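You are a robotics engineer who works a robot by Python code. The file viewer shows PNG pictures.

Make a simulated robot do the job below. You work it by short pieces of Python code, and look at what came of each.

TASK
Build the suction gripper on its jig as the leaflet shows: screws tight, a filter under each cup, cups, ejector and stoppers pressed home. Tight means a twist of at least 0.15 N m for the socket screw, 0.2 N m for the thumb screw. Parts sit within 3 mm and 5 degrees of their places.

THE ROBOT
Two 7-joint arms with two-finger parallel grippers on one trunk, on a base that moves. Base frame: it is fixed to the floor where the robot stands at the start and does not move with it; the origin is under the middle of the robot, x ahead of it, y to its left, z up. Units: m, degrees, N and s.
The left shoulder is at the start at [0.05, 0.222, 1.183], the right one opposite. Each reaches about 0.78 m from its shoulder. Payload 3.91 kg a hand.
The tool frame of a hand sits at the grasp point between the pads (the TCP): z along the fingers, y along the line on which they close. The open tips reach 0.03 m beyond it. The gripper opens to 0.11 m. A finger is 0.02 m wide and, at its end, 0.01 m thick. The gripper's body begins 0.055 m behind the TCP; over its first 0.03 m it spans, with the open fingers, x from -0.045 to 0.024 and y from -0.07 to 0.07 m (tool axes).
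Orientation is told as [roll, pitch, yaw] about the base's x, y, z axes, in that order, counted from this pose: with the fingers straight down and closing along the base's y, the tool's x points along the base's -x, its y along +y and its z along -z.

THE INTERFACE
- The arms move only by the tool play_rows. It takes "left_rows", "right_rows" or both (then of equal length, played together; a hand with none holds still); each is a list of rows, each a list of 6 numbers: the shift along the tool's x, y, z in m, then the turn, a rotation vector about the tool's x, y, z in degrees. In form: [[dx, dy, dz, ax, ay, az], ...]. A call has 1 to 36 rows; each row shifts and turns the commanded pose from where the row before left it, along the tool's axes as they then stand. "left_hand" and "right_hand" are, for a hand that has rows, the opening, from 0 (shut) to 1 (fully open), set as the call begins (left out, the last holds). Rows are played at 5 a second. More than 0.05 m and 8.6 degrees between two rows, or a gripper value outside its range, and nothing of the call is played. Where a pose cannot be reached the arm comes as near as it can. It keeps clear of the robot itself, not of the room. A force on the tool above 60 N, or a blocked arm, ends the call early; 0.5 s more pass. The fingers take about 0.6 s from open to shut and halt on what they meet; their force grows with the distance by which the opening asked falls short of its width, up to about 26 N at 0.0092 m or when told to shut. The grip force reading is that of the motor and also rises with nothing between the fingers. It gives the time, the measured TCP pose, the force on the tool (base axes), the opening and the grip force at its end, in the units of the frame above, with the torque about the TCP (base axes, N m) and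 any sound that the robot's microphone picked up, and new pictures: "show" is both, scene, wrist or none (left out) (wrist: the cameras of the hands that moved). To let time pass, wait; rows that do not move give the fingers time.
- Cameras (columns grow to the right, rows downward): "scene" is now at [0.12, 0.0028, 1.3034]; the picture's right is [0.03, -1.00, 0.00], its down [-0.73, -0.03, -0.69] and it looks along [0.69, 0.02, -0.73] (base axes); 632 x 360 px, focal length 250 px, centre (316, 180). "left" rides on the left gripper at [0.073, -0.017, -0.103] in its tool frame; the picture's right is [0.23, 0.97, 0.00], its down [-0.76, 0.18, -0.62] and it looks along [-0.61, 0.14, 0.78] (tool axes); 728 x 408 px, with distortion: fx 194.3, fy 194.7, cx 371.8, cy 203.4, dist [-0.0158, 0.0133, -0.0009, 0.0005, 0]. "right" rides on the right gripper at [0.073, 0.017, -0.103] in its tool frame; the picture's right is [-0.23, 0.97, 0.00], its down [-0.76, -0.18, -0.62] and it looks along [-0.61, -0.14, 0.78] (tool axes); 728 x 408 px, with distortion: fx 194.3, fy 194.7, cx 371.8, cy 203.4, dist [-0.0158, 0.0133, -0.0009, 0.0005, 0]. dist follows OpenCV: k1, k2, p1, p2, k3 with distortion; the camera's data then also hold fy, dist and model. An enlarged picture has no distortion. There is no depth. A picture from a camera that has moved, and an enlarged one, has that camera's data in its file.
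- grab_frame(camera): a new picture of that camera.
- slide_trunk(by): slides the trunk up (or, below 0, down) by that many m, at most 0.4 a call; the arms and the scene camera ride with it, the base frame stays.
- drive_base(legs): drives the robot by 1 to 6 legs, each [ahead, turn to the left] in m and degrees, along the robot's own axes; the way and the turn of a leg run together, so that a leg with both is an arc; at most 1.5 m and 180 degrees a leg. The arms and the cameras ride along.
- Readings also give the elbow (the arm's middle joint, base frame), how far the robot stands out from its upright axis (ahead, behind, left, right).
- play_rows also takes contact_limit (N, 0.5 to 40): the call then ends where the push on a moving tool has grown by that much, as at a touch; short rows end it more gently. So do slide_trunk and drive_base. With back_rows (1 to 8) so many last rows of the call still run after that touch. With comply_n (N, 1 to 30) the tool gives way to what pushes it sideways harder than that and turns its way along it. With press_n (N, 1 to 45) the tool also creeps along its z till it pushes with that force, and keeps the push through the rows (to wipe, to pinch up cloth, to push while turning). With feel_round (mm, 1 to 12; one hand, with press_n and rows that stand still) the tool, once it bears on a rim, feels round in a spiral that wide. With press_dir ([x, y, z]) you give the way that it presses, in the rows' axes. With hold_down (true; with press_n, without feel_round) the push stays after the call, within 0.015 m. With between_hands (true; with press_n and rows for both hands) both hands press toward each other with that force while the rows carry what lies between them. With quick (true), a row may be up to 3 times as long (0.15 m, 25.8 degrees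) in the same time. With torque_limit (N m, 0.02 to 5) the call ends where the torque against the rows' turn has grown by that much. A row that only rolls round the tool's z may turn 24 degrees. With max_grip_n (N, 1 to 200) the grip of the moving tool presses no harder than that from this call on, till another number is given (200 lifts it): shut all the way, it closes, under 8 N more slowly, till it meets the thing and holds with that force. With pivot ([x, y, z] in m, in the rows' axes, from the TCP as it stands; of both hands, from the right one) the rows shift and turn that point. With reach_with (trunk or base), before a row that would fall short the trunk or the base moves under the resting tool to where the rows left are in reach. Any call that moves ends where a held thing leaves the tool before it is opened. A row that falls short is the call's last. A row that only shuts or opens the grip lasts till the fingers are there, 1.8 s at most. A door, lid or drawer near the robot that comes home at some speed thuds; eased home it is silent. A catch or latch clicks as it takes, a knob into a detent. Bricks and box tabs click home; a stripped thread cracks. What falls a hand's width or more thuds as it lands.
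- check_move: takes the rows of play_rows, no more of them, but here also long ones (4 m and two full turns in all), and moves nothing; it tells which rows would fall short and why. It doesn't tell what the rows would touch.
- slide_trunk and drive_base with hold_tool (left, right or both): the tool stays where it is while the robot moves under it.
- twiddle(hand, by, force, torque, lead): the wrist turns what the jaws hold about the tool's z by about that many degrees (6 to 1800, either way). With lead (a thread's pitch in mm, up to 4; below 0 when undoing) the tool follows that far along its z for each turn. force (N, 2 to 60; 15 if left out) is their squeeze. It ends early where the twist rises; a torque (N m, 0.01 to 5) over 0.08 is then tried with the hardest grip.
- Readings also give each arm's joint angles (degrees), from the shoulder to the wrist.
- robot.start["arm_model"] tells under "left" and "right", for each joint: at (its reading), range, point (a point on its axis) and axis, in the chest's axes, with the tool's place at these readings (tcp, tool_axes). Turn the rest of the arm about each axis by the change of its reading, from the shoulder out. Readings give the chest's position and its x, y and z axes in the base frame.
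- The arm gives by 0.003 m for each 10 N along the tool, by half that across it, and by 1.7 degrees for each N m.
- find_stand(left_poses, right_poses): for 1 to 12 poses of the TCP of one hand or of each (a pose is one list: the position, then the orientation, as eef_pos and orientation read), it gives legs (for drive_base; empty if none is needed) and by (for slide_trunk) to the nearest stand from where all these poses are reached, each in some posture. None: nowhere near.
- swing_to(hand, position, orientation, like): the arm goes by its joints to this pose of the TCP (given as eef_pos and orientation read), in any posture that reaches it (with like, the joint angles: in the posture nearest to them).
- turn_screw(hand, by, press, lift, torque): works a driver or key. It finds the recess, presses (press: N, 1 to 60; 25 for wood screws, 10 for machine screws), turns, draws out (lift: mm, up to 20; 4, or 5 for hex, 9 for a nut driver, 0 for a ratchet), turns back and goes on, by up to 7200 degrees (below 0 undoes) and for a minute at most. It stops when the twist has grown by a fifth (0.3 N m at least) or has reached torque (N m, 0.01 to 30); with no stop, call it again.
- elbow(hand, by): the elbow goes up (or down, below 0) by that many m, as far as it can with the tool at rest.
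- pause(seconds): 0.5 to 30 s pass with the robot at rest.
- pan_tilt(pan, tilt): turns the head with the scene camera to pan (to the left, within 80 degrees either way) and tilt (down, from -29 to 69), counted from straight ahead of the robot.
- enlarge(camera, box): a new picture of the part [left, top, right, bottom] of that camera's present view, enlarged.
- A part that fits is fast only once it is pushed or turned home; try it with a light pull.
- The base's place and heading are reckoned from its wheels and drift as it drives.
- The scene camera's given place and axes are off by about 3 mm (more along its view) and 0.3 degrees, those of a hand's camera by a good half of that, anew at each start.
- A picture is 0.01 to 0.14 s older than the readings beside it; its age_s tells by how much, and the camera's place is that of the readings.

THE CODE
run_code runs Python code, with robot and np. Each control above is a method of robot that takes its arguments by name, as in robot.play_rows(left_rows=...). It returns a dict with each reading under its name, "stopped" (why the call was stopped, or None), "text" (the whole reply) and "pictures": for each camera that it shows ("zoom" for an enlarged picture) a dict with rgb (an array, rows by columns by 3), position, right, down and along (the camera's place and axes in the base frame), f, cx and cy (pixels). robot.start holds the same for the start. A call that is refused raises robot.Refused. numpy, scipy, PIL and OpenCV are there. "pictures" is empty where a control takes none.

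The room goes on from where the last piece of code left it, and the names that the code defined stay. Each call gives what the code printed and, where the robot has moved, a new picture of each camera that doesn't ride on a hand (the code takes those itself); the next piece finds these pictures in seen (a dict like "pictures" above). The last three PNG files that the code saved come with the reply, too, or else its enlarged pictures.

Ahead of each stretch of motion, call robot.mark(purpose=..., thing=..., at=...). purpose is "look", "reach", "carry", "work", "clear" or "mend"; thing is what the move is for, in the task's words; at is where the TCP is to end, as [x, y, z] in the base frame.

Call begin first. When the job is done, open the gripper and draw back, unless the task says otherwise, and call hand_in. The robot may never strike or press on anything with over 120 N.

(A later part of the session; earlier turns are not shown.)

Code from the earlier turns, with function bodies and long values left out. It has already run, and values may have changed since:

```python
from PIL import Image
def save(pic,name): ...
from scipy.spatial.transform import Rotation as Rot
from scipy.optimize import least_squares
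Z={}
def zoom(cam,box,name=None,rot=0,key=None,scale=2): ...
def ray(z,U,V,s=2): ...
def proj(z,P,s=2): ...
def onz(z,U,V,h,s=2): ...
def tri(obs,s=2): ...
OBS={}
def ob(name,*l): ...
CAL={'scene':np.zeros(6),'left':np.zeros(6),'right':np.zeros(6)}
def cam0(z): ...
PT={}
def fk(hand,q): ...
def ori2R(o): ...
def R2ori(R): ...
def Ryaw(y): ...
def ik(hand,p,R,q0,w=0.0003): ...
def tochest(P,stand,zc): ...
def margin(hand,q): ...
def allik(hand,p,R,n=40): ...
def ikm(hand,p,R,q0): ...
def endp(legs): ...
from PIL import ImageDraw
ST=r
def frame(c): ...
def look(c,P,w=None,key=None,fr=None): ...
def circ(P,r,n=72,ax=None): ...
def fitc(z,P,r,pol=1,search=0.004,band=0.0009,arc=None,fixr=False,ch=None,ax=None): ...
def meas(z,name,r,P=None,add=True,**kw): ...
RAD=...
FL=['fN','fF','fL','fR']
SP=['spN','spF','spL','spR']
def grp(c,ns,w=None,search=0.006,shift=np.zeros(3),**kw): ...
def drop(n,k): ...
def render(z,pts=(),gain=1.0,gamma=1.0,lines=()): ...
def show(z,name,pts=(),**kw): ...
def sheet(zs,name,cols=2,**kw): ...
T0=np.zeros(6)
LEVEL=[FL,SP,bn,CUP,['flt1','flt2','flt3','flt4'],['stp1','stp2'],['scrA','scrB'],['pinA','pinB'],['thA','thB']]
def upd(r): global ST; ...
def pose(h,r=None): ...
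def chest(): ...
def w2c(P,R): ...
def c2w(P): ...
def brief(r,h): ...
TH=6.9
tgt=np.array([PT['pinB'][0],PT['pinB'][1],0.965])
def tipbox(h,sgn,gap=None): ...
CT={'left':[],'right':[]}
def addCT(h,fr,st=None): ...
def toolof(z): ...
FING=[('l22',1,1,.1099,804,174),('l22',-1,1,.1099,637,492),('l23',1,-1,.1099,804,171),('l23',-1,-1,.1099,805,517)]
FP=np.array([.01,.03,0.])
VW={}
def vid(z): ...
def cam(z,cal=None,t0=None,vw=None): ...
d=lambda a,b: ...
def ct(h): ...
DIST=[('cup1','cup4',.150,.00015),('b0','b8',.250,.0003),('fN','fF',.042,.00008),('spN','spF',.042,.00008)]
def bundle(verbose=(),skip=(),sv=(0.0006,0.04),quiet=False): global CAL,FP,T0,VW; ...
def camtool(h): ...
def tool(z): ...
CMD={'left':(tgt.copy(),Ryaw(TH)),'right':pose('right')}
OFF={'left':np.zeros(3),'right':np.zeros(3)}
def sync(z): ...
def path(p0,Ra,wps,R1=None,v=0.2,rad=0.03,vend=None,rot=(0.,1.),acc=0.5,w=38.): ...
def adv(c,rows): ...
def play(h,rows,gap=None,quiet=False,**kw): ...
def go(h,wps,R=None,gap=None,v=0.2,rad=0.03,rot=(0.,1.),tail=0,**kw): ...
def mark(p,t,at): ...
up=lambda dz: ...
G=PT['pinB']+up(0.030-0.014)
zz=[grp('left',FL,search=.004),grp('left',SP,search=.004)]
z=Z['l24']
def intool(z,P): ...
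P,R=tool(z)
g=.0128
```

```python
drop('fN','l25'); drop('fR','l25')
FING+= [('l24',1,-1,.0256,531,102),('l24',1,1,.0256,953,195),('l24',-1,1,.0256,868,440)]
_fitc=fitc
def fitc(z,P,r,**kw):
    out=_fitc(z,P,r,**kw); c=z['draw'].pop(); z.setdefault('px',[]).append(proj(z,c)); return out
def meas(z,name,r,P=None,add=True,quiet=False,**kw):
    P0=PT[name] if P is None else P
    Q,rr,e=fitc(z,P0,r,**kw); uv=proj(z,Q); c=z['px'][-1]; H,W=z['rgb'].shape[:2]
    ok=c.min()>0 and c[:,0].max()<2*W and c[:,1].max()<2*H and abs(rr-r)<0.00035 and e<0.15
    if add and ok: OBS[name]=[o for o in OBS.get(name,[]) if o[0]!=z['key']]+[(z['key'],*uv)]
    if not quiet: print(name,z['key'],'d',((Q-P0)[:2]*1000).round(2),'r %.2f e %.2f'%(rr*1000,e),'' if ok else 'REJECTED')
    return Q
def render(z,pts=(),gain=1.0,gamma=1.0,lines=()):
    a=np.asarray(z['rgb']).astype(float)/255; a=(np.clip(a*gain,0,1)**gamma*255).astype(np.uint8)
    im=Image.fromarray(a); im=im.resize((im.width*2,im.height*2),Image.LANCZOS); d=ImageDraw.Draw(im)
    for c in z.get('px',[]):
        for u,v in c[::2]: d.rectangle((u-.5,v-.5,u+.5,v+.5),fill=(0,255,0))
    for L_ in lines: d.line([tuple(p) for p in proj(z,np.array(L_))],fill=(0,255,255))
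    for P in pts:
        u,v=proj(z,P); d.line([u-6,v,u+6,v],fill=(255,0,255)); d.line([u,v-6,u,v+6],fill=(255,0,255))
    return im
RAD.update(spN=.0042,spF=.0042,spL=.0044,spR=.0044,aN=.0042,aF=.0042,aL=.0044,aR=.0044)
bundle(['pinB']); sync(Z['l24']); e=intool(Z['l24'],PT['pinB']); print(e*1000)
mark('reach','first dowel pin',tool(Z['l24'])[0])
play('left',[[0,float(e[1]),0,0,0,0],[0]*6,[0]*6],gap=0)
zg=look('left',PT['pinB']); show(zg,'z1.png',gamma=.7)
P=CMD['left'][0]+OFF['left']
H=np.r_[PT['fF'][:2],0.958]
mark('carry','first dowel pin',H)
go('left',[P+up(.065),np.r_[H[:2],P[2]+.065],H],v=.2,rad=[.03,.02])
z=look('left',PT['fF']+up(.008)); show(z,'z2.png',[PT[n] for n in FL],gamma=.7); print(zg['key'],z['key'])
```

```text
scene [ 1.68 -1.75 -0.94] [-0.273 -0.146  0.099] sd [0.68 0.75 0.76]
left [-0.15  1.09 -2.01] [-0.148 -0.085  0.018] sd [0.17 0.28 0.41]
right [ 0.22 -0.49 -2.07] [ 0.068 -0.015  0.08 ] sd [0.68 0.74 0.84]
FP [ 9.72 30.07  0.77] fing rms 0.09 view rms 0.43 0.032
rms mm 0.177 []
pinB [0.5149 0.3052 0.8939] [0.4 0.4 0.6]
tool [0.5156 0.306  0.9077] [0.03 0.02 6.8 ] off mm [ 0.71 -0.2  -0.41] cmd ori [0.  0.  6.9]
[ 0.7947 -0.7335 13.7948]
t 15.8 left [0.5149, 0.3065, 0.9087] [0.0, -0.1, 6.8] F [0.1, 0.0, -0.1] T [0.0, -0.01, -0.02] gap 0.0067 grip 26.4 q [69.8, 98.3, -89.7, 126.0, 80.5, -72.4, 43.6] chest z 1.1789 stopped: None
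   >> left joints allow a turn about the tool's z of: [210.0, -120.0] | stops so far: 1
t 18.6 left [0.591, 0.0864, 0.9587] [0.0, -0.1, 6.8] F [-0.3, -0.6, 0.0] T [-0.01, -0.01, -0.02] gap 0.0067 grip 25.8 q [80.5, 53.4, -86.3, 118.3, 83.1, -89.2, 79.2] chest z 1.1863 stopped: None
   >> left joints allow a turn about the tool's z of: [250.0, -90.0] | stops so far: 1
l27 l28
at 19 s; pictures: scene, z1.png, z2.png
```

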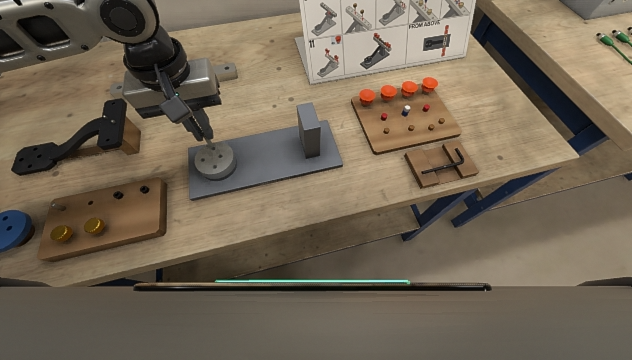

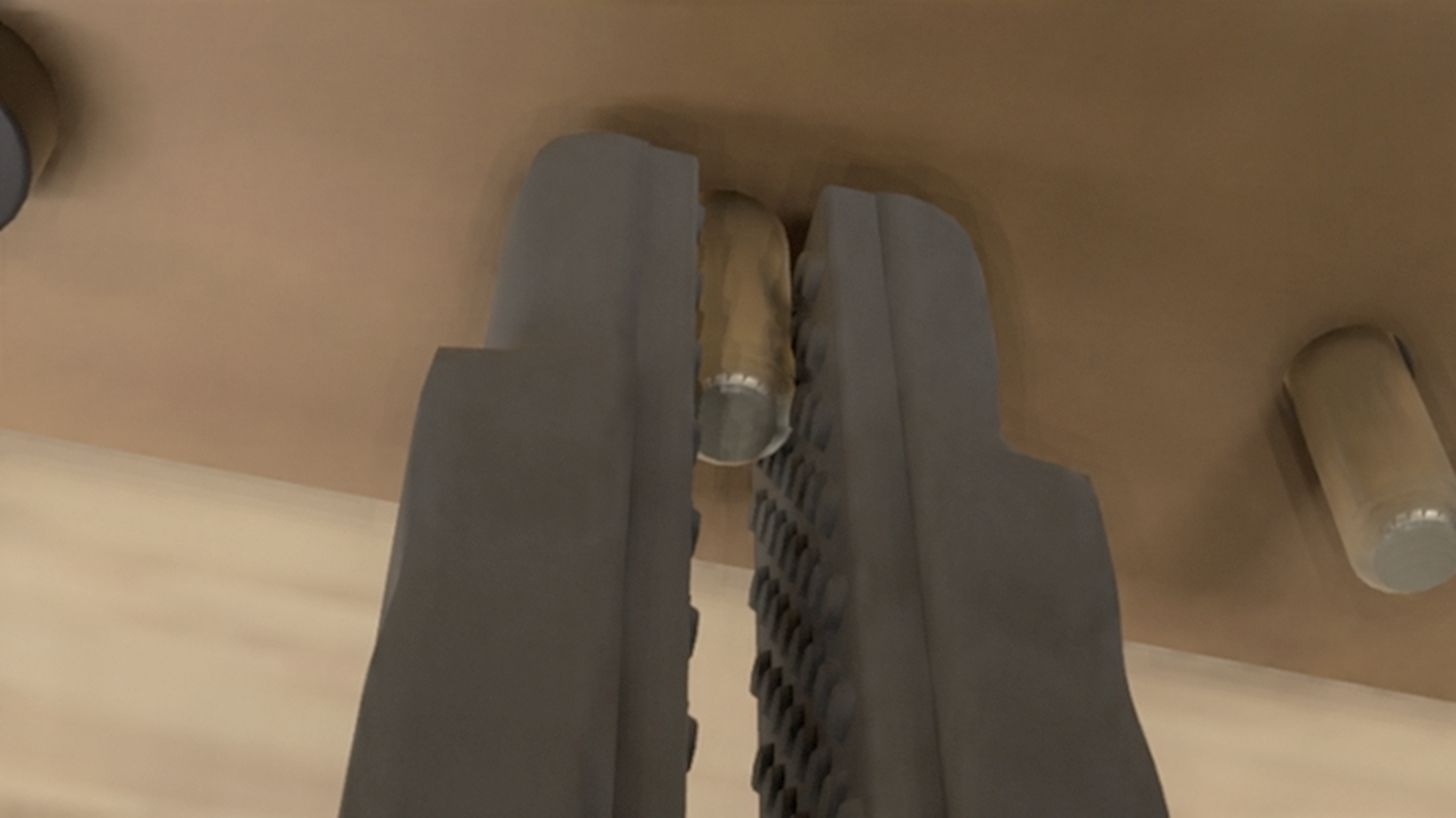

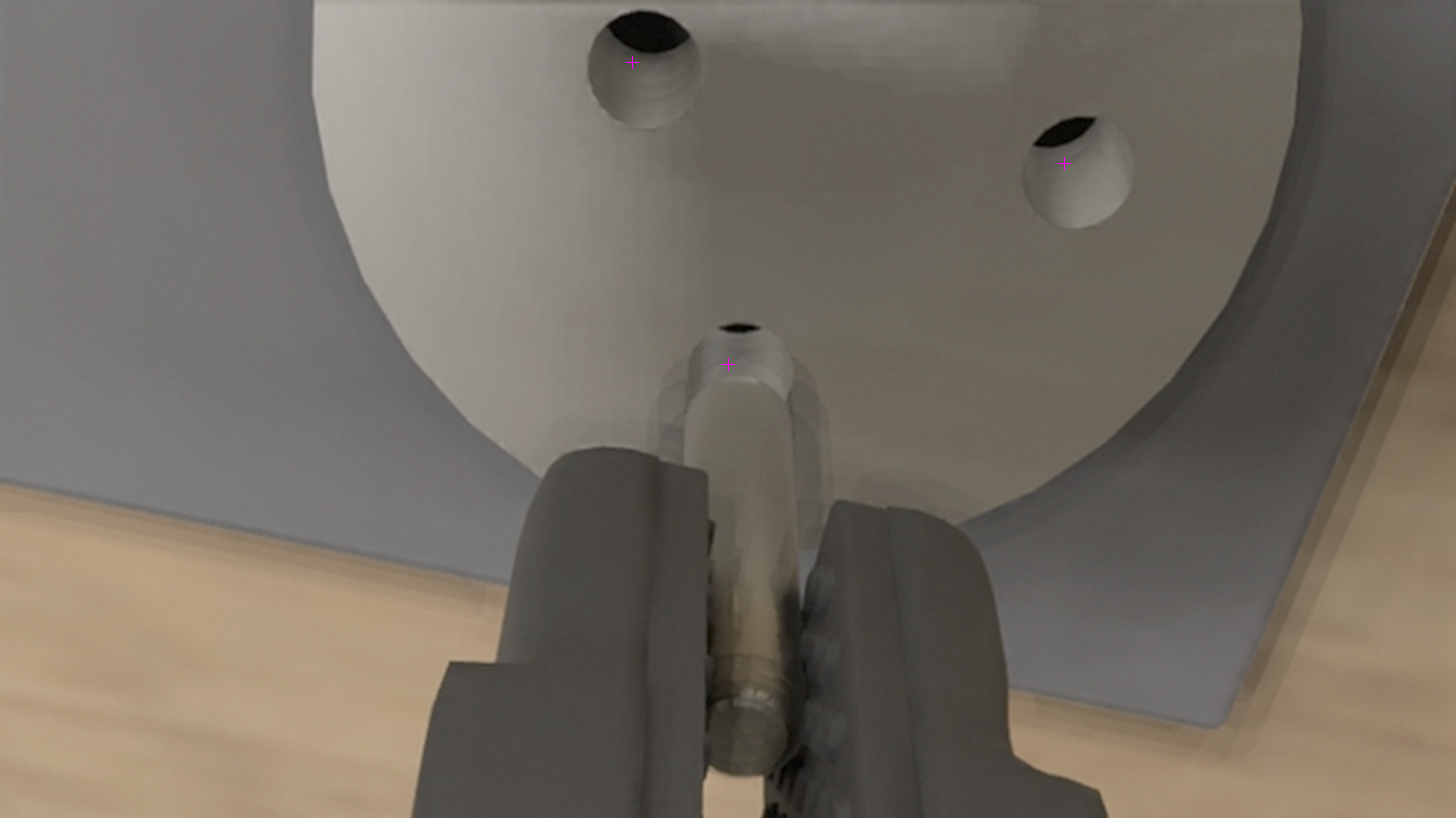

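```python
z=Z['l28']
for n in ('fR','fL'): meas(z,n,.0041,pol=0,search=.002,band=.0005)
meas(z,'fF',.0041,P=PT['fF']+[.0005,.0008,0],pol=0,search=0,band=.0006,arc=(90,280),fixr=True)
z2=look('left',(PT['fN']+PT['fR'])/2+[0,.008,0]); 
for n in ('fN','fR','fL'): meas(z2,n,.0041,pol=0,search=.002,band=.0005)
z3=look('left',(PT['scrA']+PT['scrB'])/2); 
zs=look('scene',PT['fF']+up(.012)); zr=look('right',PT['fF']+up(.012))
for zz in (zs,zr):
    for n in FL: meas(zz,n,.0041,search=.002)
sheet([z,z2,z3],'z1.png',gamma=.8); show(zs,'z2.png'); show(zr,'z3.png'); print(z2['key'],z3['key'],zs['key'],zr['key'])
```

```text
fR l28 d [0.24 1.04] r 4.17 e 0.01 
fL l28 d [0.29 1.27] r 4.17 e 0.02 
fF l28 d [-0.18  0.32] r 4.10 e 0.05 
fN l29 d [0.1  1.09] r 4.15 e 0.01 
fR l29 d [0.24 1.02] r 4.16 e 0.02 
fL l29 d [0.29 1.26] r 4.17 e 0.02 
fN s31 d [ 0.08 -0.18] r 4.10 e 0.03 
fF s31 d [ 0.09 -0.19] r 4.07 e 0.05 
fL s31 d [ 0.1  -0.19] r 4.09 e 0.03 
fR s31 d [ 0.06 -0.18] r 4.09 e 0.03 
fN r32 d [-0.35  0.5 ] r 4.12 e 0.02 
fF r32 d [-0.23  0.34] r 4.03 e 0.05 
fL r32 d [-0.31  0.53] r 4.12 e 0.02 
fR r32 d [-0.33  0.43] r 4.09 e 0.04 
l29 l30 s31 r32
at 19 s; pictures: z1.png, z2.png, z3.png
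```

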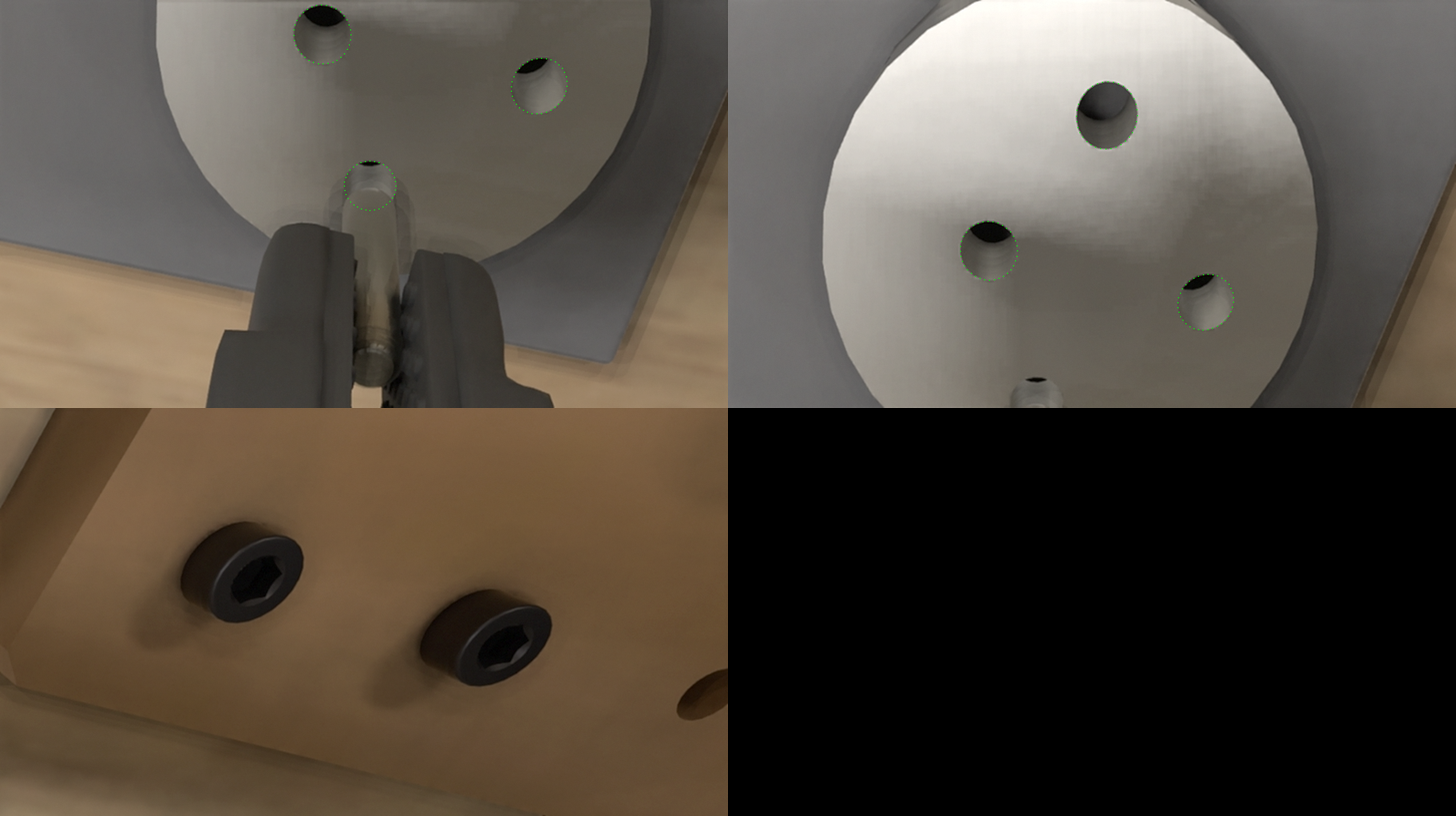

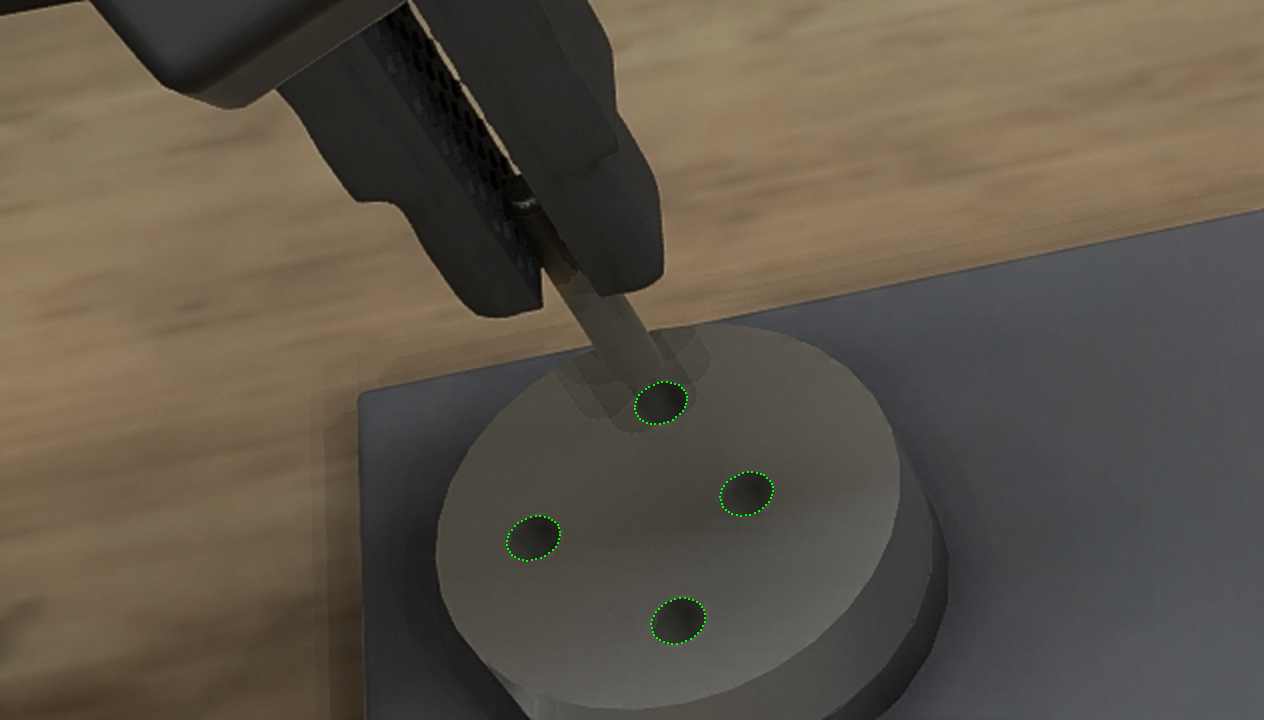

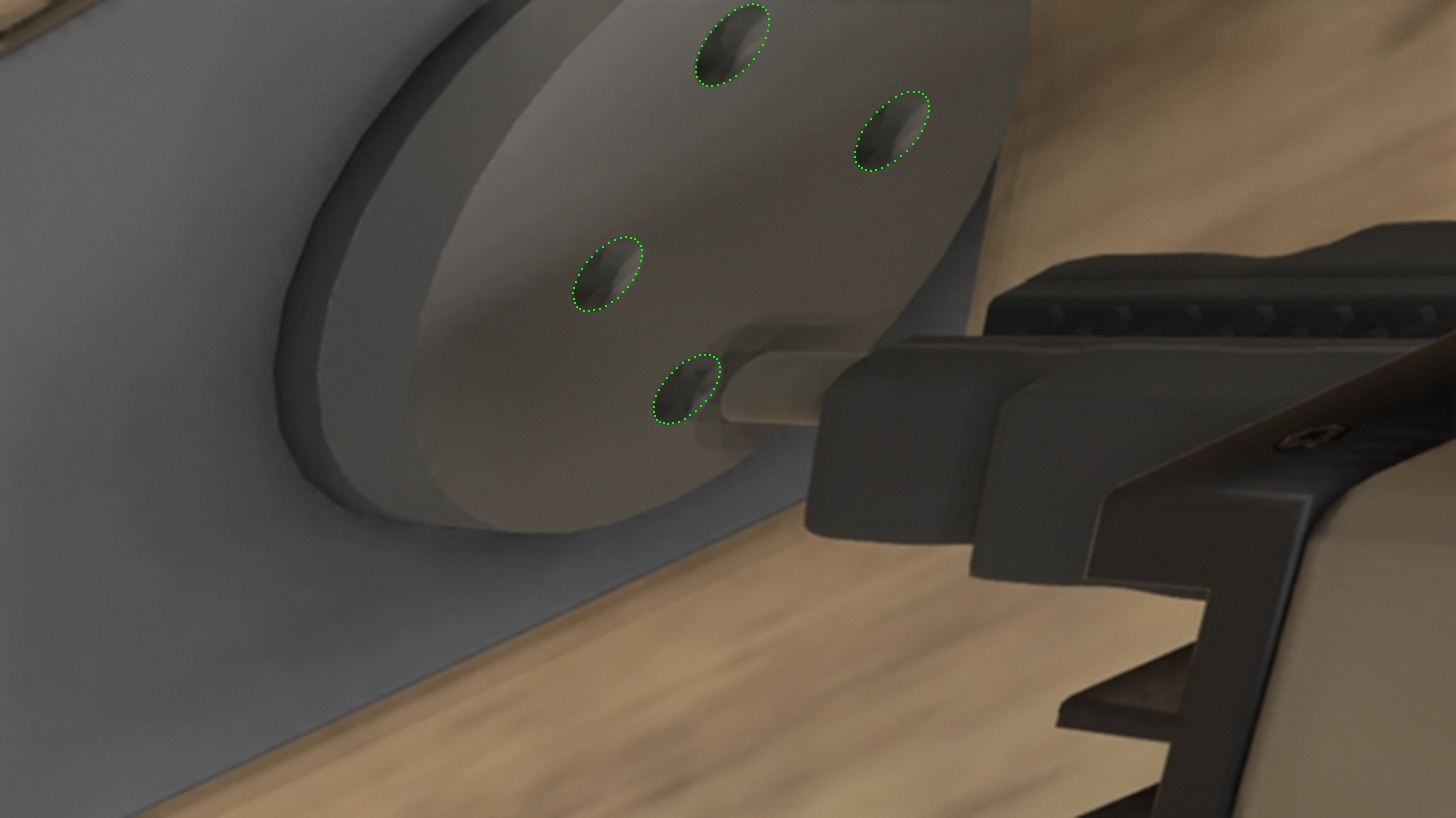

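```python
drop('fF','l28')
for k in ('l30','l21'):
    for n in ('scrA','scrB'): meas(Z[k],n,.0037,search=.002,band=.0005)
bundle(FL+['scrA','scrB','pinA']); sync(Z['l28'])
def vaxis(obs):
    A=[];b=[]
    for k,U,V in obs:
        p,d=ray(Z[k],U,V); n=np.array([-d[1],d[0]]); n/=np.linalg.norm(n); A.append(n); b.append(n@p[:2])
    A=np.array(A);b=np.array(b); x=np.linalg.lstsq(A,b,rcond=None)[0]; return x,((A@x-b)*1000).round(2)
x,res=vaxis([('l28',739,450),('r32',800,387.5),('s31',615.5,332)]); print(x,res,'to hole',(PT['fF'][:2]-x)*1000)
P,R=tool(Z['l28']); print('pin xy in tool',intool(Z['l28'],np.r_[x,0.9])*1000)
def cyl(z,P,r,z0,z1,ax=np.array([0,0,1.])):
    p,_=cam(z); n=np.cross(ax,np.r_[P[:2],z0]-p); n/=np.linalg.norm(n); A=np.r_[P[:2],z0]; B=A+ax*(z1-z0)
    c=circ(A,r); return [[A+n*r,B+n*r],[A-n*r,B-n*r],list(c)+[c[0]]]
for h in (0.899,): 
    ims=[render(Z[k],lines=cyl(Z[k],x,.004,h+.001,h+.04),gamma=.7).crop(b) for k,b in (('l28',(540,280,940,818)),('s31',(430,120,830,520)),('r32',(600,200,1000,600)))]
S=Image.new('RGB',(1200,540)); [S.paste(im,(400*i,0)) for i,im in enumerate(ims)]; S.save('z1.png')
```

```text
scrA l30 d [0.15 2.12] r 3.16 e 0.06 REJECTED
scrB l30 d [0.16 1.81] r 3.20 e 0.09 REJECTED
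scrA l21 d [0.02 0.06] r 3.73 e 0.02 
scrB l21 d [0.1  0.01] r 3.73 e 0.02 
scene [ 1.41 -1.7  -0.99] [-0.254 -0.156  0.095] sd [0.64 0.71 0.74]
left [-0.15  1.05 -2.04] [-0.164 -0.084  0.009] sd [0.17 0.28 0.41]
right [ 0.5  -0.54 -2.07] [ 0.045 -0.006  0.078] sd [0.65 0.71 0.79]
FP [ 9.72 30.07  0.78] fing rms 0.09 view rms 0.41 0.028
rms mm 0.172 []
fN [0.5506 0.0832 0.8897] [0.4 0.4 0.6]
fF [0.5923 0.0881 0.8896] [0.4 0.4 0.6]
fL [0.5689 0.1065 0.8897] [0.4 0.4 0.6]
fR [0.5729 0.0737 0.8896] [0.4 0.4 0.6]
scrA [0.5209 0.2557 0.8824] [0.4 0.4 0.6]
scrB [0.5262 0.211  0.8824] [0.4 0.4 0.6]
pinA [0.5093 0.35   0.8941] [0.4 0.4 0.6]
tool [0.5923 0.0878 0.9589] [ 0.09 -0.05  6.75] off mm [ 0.66 -0.29  0.52] cmd ori [0.  0.  6.9]
[0.5916 0.0878] [ 0.03  0.01 -0.03] to hole [0.7299 0.3593]
pin xy in tool [ 0.728  -0.0173 58.9269]
at 19 s; pictures: z1.png
```

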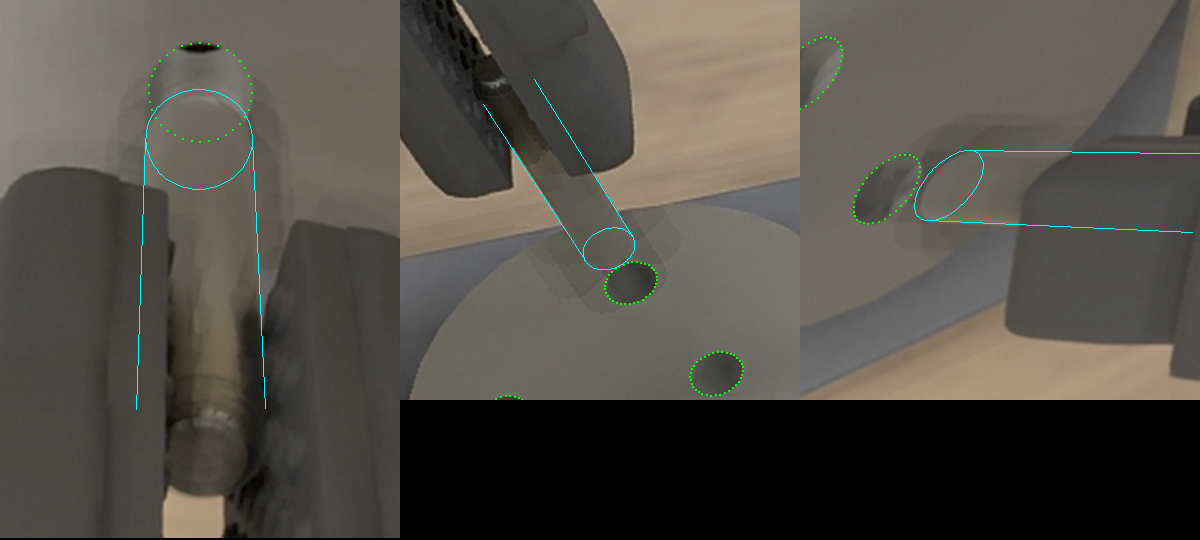

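```python
def rowsw(h,steps):
    R=CMD[h][1]; return [np.r_[R.T@np.array(s,float),0,0,0].round(6).tolist() for s in steps]
dxy=PT['fF'][:2]-x
P=tool(Z['l28'])[0]
mark('carry','first dowel pin',P+np.r_[dxy,-.031])
steps=[np.r_[dxy,-.004],[0,0,-.004]]+[[0,0,-.002]]*3+[[0,0,-.003]]*4+[[0,0,-.0015]]*7
r=play('left',rowsw('left',steps),contact_limit=6)
print('went down',(P[2]-r['left_eef_pos'][2])*1000)
z=look('left',PT['fF']+up(.008)); show(z,'z1.png',gamma=.7); zs=look('scene',PT['fF']+up(.012)); show(zs,'z2.png',gamma=.7); print(z['key'],zs['key'])
```

```text
t 21.9 left [0.5917, 0.0884, 0.9288] [0.0, -0.1, 6.8] F [0.3, 0.1, -0.2] T [0.03, 0.02, 0.0] gap 0.0067 grip 26.0 q [77.1, 53.0, -87.8, 117.1, 79.4, -86.3, 78.7] chest z 1.1863 stopped: stopped in row 14 (left hand): the force on the tool changed by as much as was asked; the commanded pose now lies on the row's line, as far along as the tool got
   >> left joints allow a turn about the tool's z of: [250.0, -90.0] | stops so far: 1 | stopped in row 14 (left hand): the force on the tool changed by as much as was asked; the commanded pose now lies on the row's line, as far along as the tool got
went down 30.12743049541089
l33 s34
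at 22 s; pictures: scene, z1.png, z2.png
```

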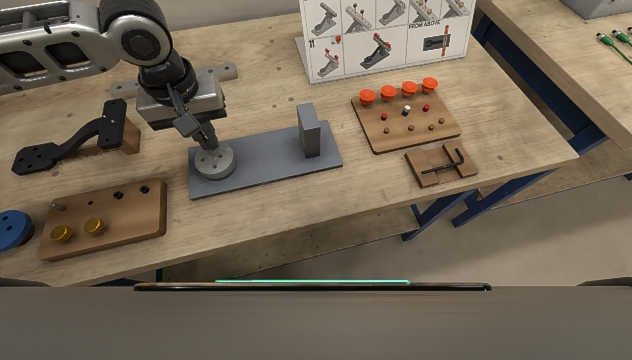

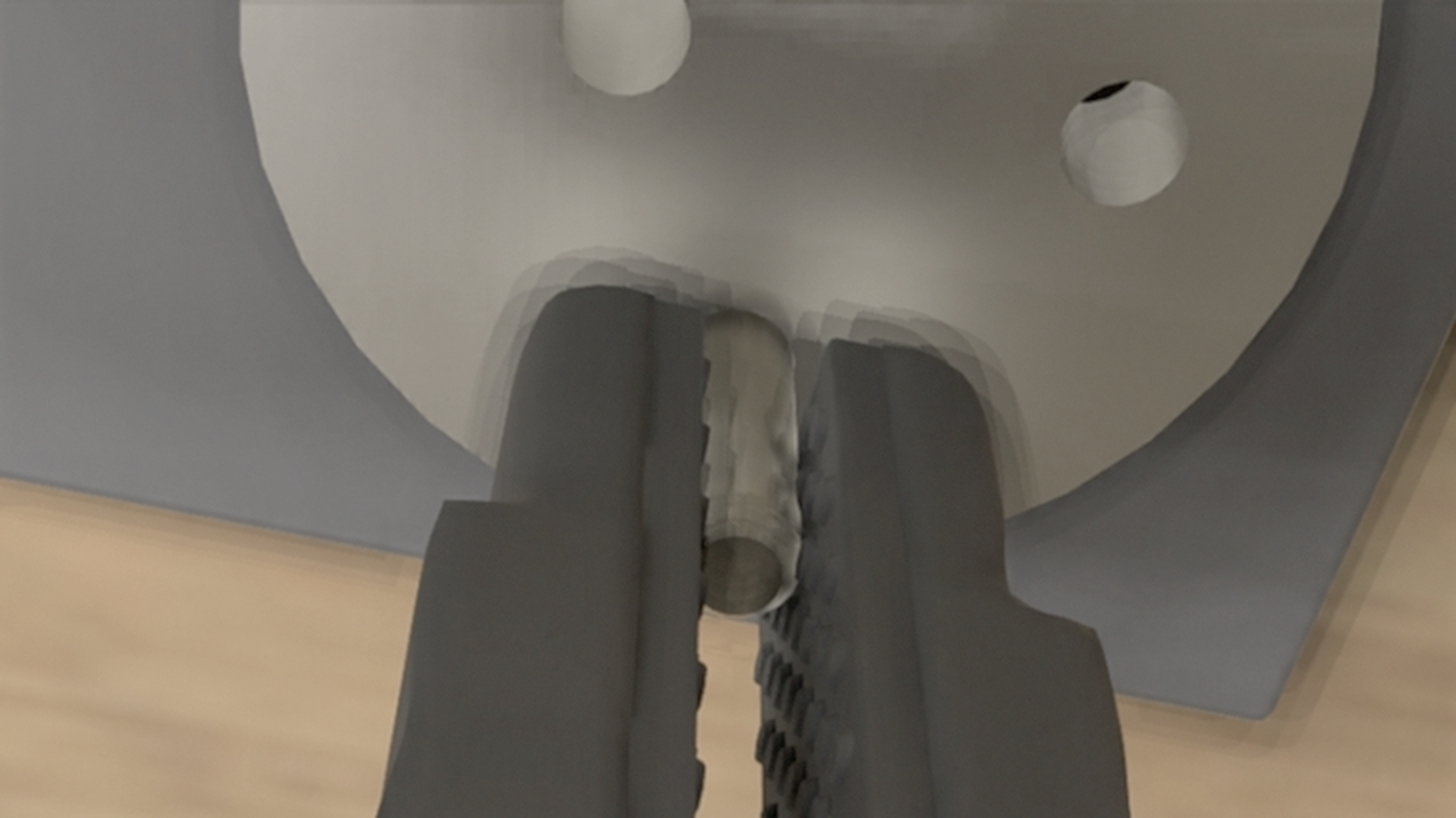

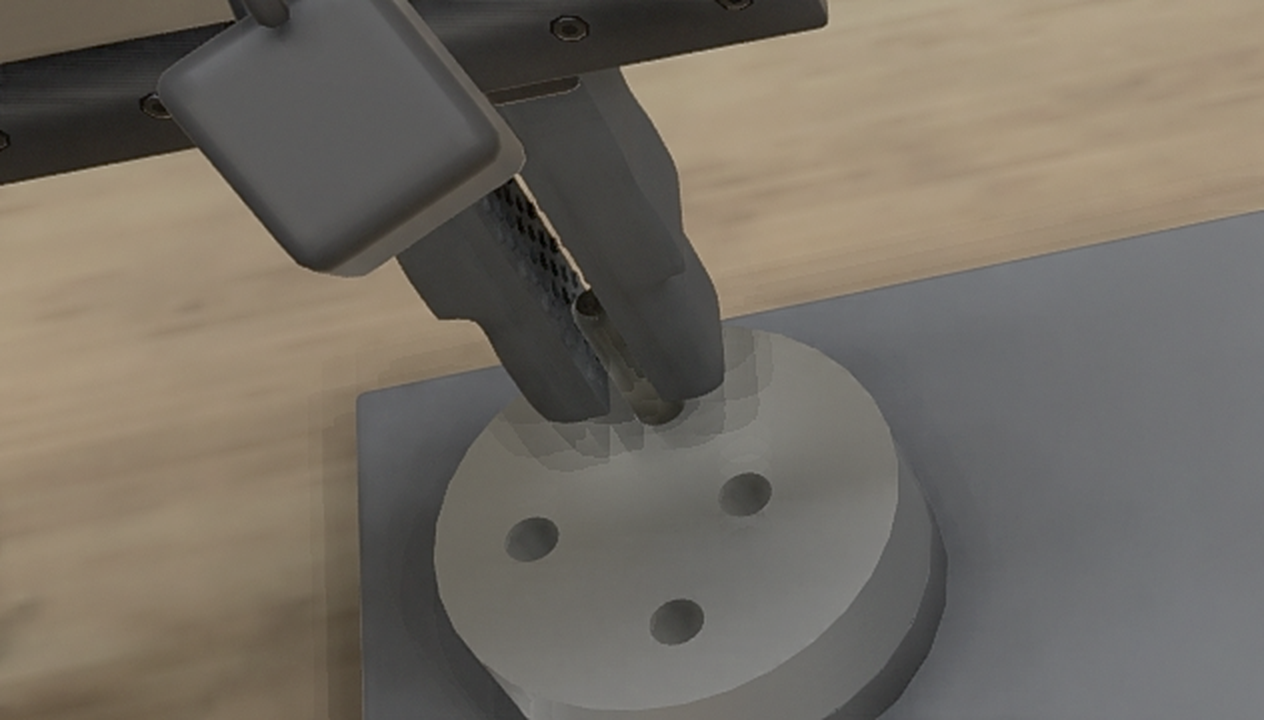

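```python
CMD['left']=(P-np.array([.66,-.29,.52])/1000+np.r_[dxy,-.030],Ryaw(TH)); OFF['left']=np.array([.66,-.29,.3])/1000
def play(h,rows,gap=None,quiet=False,**kw):
    a={h+'_rows':rows}
    if gap is not None: a[h+'_hand']=float(np.clip(gap/0.11,0,1))
    r=upd(robot.play_rows(**a,**kw)); P=pose(h)[0]
    if "on the row's line" in r['text']:
        c=CMD[h]; best=(9,c)
        for row in rows:
            for t in np.linspace(0,1,21):
                q=adv(c,[list(np.array(row)*t)]); e=np.linalg.norm(q[0]+OFF[h]-P)
                if e<best[0]: best=(e,q)
            c=adv(c,[row])
        CMD[h]=best[1]
    elif 'measured one' in r['text']: CMD[h]=pose(h); OFF[h]=np.zeros(3); print('CMD reset')
    else:
        CMD[h]=adv(CMD[h],rows)
        if 'press_n' in kw: p,R=CMD[h]; CMD[h]=(p+R[:,2]*(R[:,2]@(P-OFF[h]-p)),R)
    if not quiet: brief(r,h)
    return r
def go(h,wps,R=None,gap=None,v=0.2,rad=0.03,rot=(0.,1.),tail=0,head=0,**kw):
    if isinstance(R,(int,float)): R=Ryaw(R)
    rows=[[0]*6]*head+path(CMD[h][0],CMD[h][1],[np.array(p,float)-OFF[h] for p in wps],R,v=v,rad=rad,rot=rot)+[[0]*6]*tail
    return play(h,rows,gap,**kw)
def here(h): return CMD[h][0]+OFF[h]
def brief(r,h):
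    print('t',r['time_s'],h,r[h+'_eef_pos'],r[h+'_orientation'],'F',r[h+'_wrist_force'],'T',r[h+'_ft_torque'],'gap',r[h+'_finger_gap'],'grip',r[h+'_grasp_force'],'q',r[h+'_joint angles'],'chest z',r['chest position'][2])
    std=('time_s','left_','right_','trunk t','robot x','stands','chest','head pan','stops so')
    ex=[l for l in r['text'].split('\n') if l.strip() and not l.startswith(std)]
    if ex: print('   >>',' | '.join(ex))
P=here('left'); G=PT['pinA']+up(.014)
mark('clear','first dowel pin',P+up(.03)); play('left',[[0]*6],gap=.026,quiet=True)
mark('reach','second dowel pin',G)
go('left',[P+up(.045),np.r_[G[:2],P[2]+.035],G],rad=[.025,.03])
z=look('left',PT['pinA']); show(z,'z1.png',[PT['pinA']],gamma=.7); print(z['key'])
zz=[grp('left',SP,search=.003)]
zs=look('scene',PT['fF']+up(.012)); show(zs,'z2.png',[PT['fF']+up(.025)],gamma=.7); print(zs['key'])
```

```text
t 25.6 left [0.5065, 0.3509, 0.9091] [0.0, 0.0, 6.8] F [1.3, -0.3, 0.5] T [-0.01, 0.04, -0.01] gap 0.0257 grip 0.0 q [71.4, 103.4, -92.6, 121.3, 82.6, -70.2, 33.5] chest z 1.1845
   >> left joints allow a turn about the tool's z of: [200.0, -130.0]
l35
spN l36 d [-1.86 -0.22] r 4.20 e 0.01 
spF l36 d [-2.   -0.11] r 4.19 e 0.02 
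spL l36 d [-1.99 -0.29] r 4.39 e 0.02 
spR l36 d [-1.91 -0.1 ] r 4.40 e 0.02 
s37
at 26 s; pictures: scene, z1.png, z2.png
```

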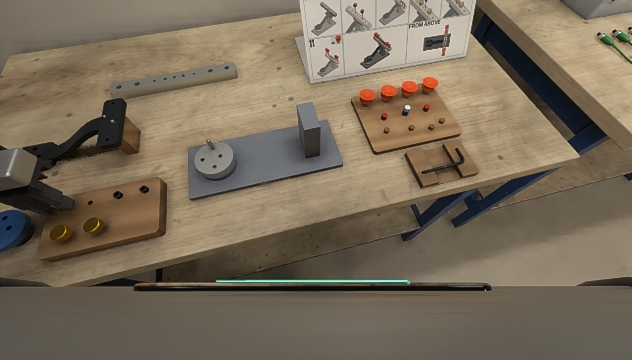

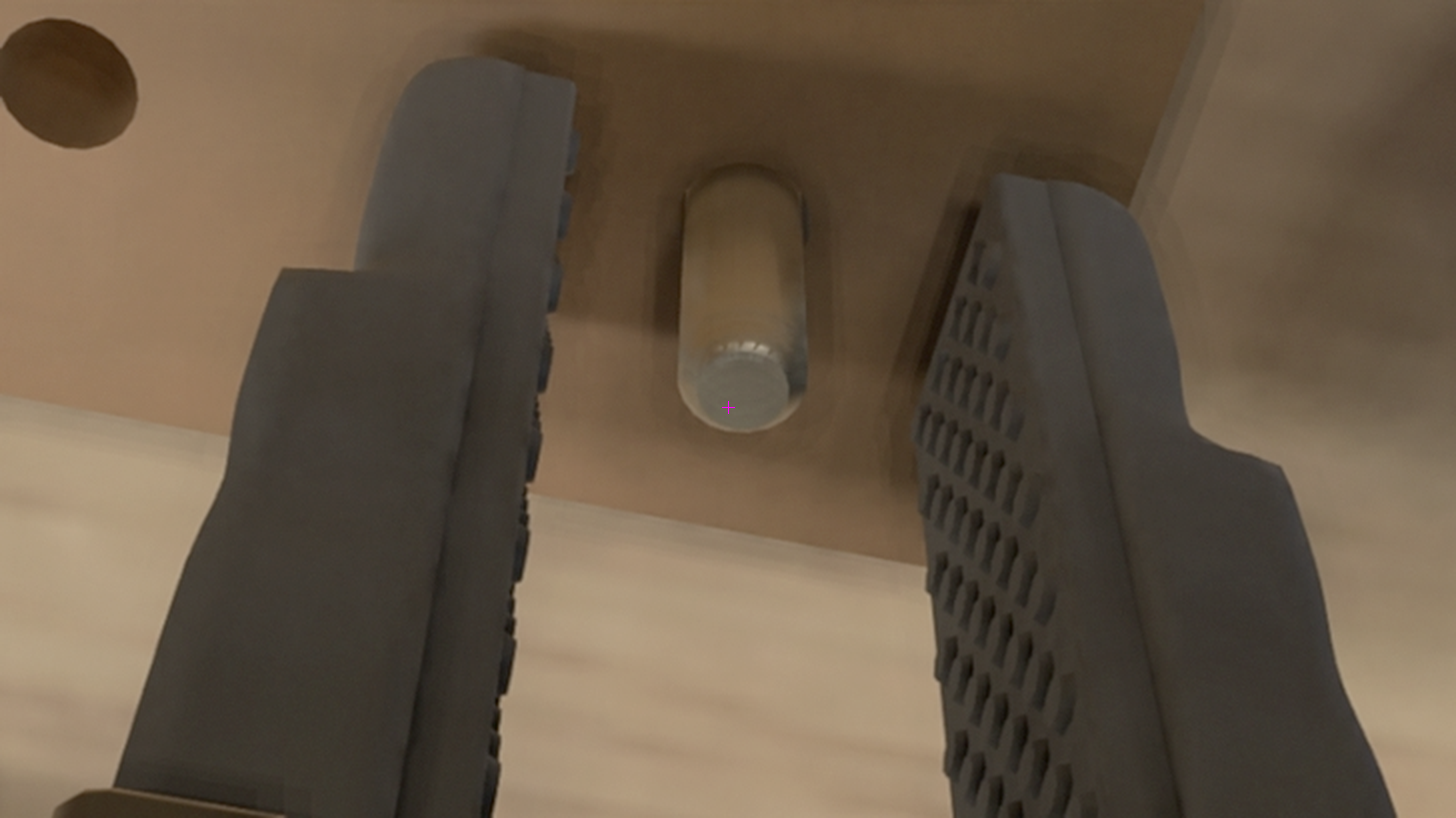

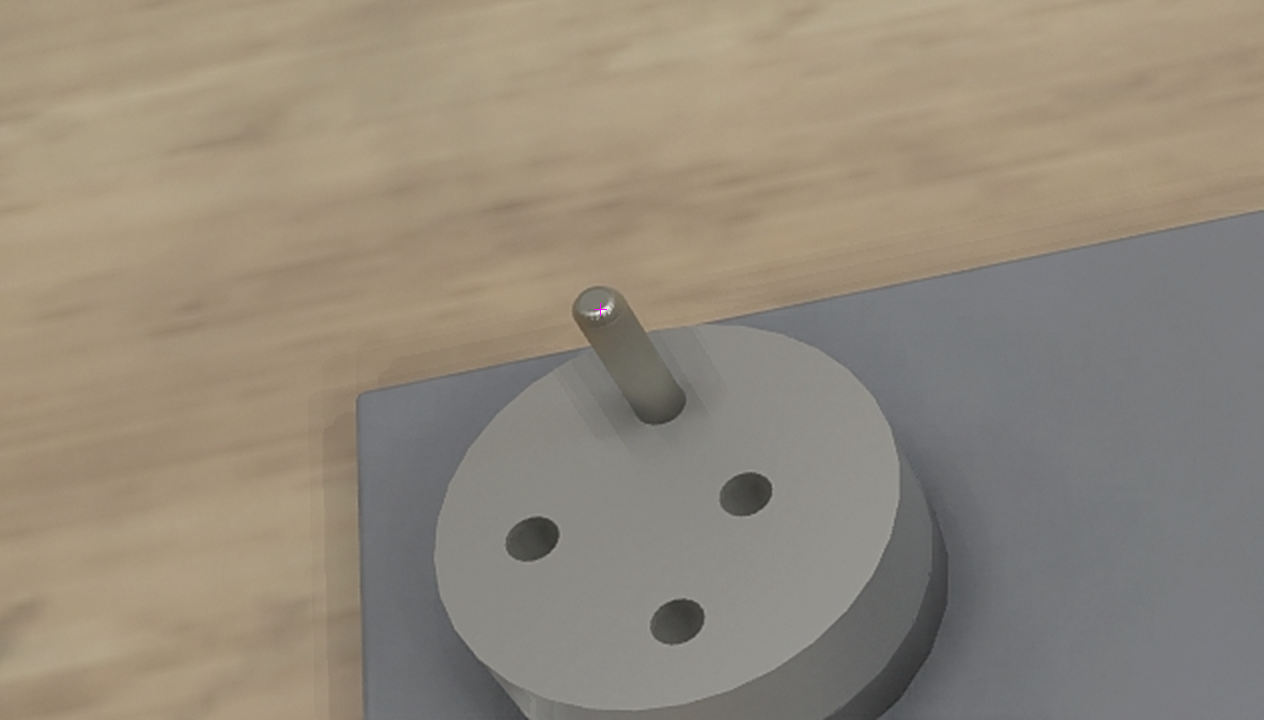

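```python
ob('pinA',('l35',742.5,391))
bundle(['pinA'],quiet=True); sync(Z['l35']); e=intool(Z['l35'],PT['pinA']); print(e*1000)
play('left',[[0,float(e[1]),0,0,0,0],[0]*6],gap=0)
P=here('left'); R=CMD['left'][1]
H=np.r_[(PT['fN']-R@[e[0],0,0])[:2],PT['fN'][2]+e[2]+.046+.008]
mark('carry','second dowel pin',H)
go('left',[P+up(.065),np.r_[H[:2],P[2]+.065],H],v=.2,rad=[.03,.02])
def hover_views(P,names,pol=0):
    z=look('left',P+up(.008)); zs=look('scene',P+up(.012)); zr=look('right',P+up(.012))
    return z,zs,zr
z,zs,zr=hover_views(PT['fN'],FL)
for zz in (zs,zr):
    for n in ('fL','fR','fN'): meas(zz,n,.0041,search=.002,pol=0,band=.0005)
z2=look('left',PT['fL']); 
for n in ('fL','fR'): meas(z2,n,.0041,search=.002,pol=0,band=.0005)
show(z,'z1.png',gamma=.7);show(zs,'z2.png',gamma=.7);show(zr,'z3.png',gamma=.7); print(z['key'],zs['key'],zr['key'])
```

```text
rms mm 0.175 []
pinA [0.509  0.3502 0.894 ] [0.4 0.4 0.6]
tool [0.5086 0.3508 0.9092] [0.03 0.06 6.85] off mm [-0.11  0.47  1.34] cmd ori [0.  0.  6.9]
[-0.3943 -0.6426 15.1447]
t 26.3 left [0.5081, 0.3508, 0.9094] [0.0, 0.0, 6.8] F [-0.3, -0.1, -0.5] T [-0.01, -0.01, -0.02] gap 0.0066 grip 26.2 q [71.4, 103.3, -92.4, 121.4, 82.7, -70.4, 33.7] chest z 1.1845
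   >> left joints allow a turn about the tool's z of: [200.0, -130.0]
t 29.3 left [0.5495, 0.0831, 0.9588] [0.0, 0.0, 6.8] F [-0.2, 0.1, 0.0] T [-0.03, 0.01, -0.02] gap 0.0066 grip 26.2 q [77.9, 54.8, -84.3, 127.2, 81.9, -90.8, 86.4] chest z 1.1856
   >> left joints allow a turn about the tool's z of: [260.0, -80.0]
fL s39 d [ 0.09 -0.12] r 4.04 e 0.03 
fR s39 d [ 0.18 -0.04] r 4.11 e 0.04 
fN s39 d [ 0.21 -0.11] r 4.09 e 0.05 
fL r40 d [-0.12 -0.  ] r 3.90 e 0.07 
fR r40 d [-0.12  0.38] r 4.17 e 0.03 
fN r40 d [-0.14  0.35] r 4.17 e 0.04 
fL l41 d [0.76 2.05] r 4.12 e 0.10 
fR l41 d [ 1.32 -0.8 ] r 4.13 e 0.10 
l38 s39 r40
at 29 s; pictures: scene, z1.png, z2.png, z3.png
```

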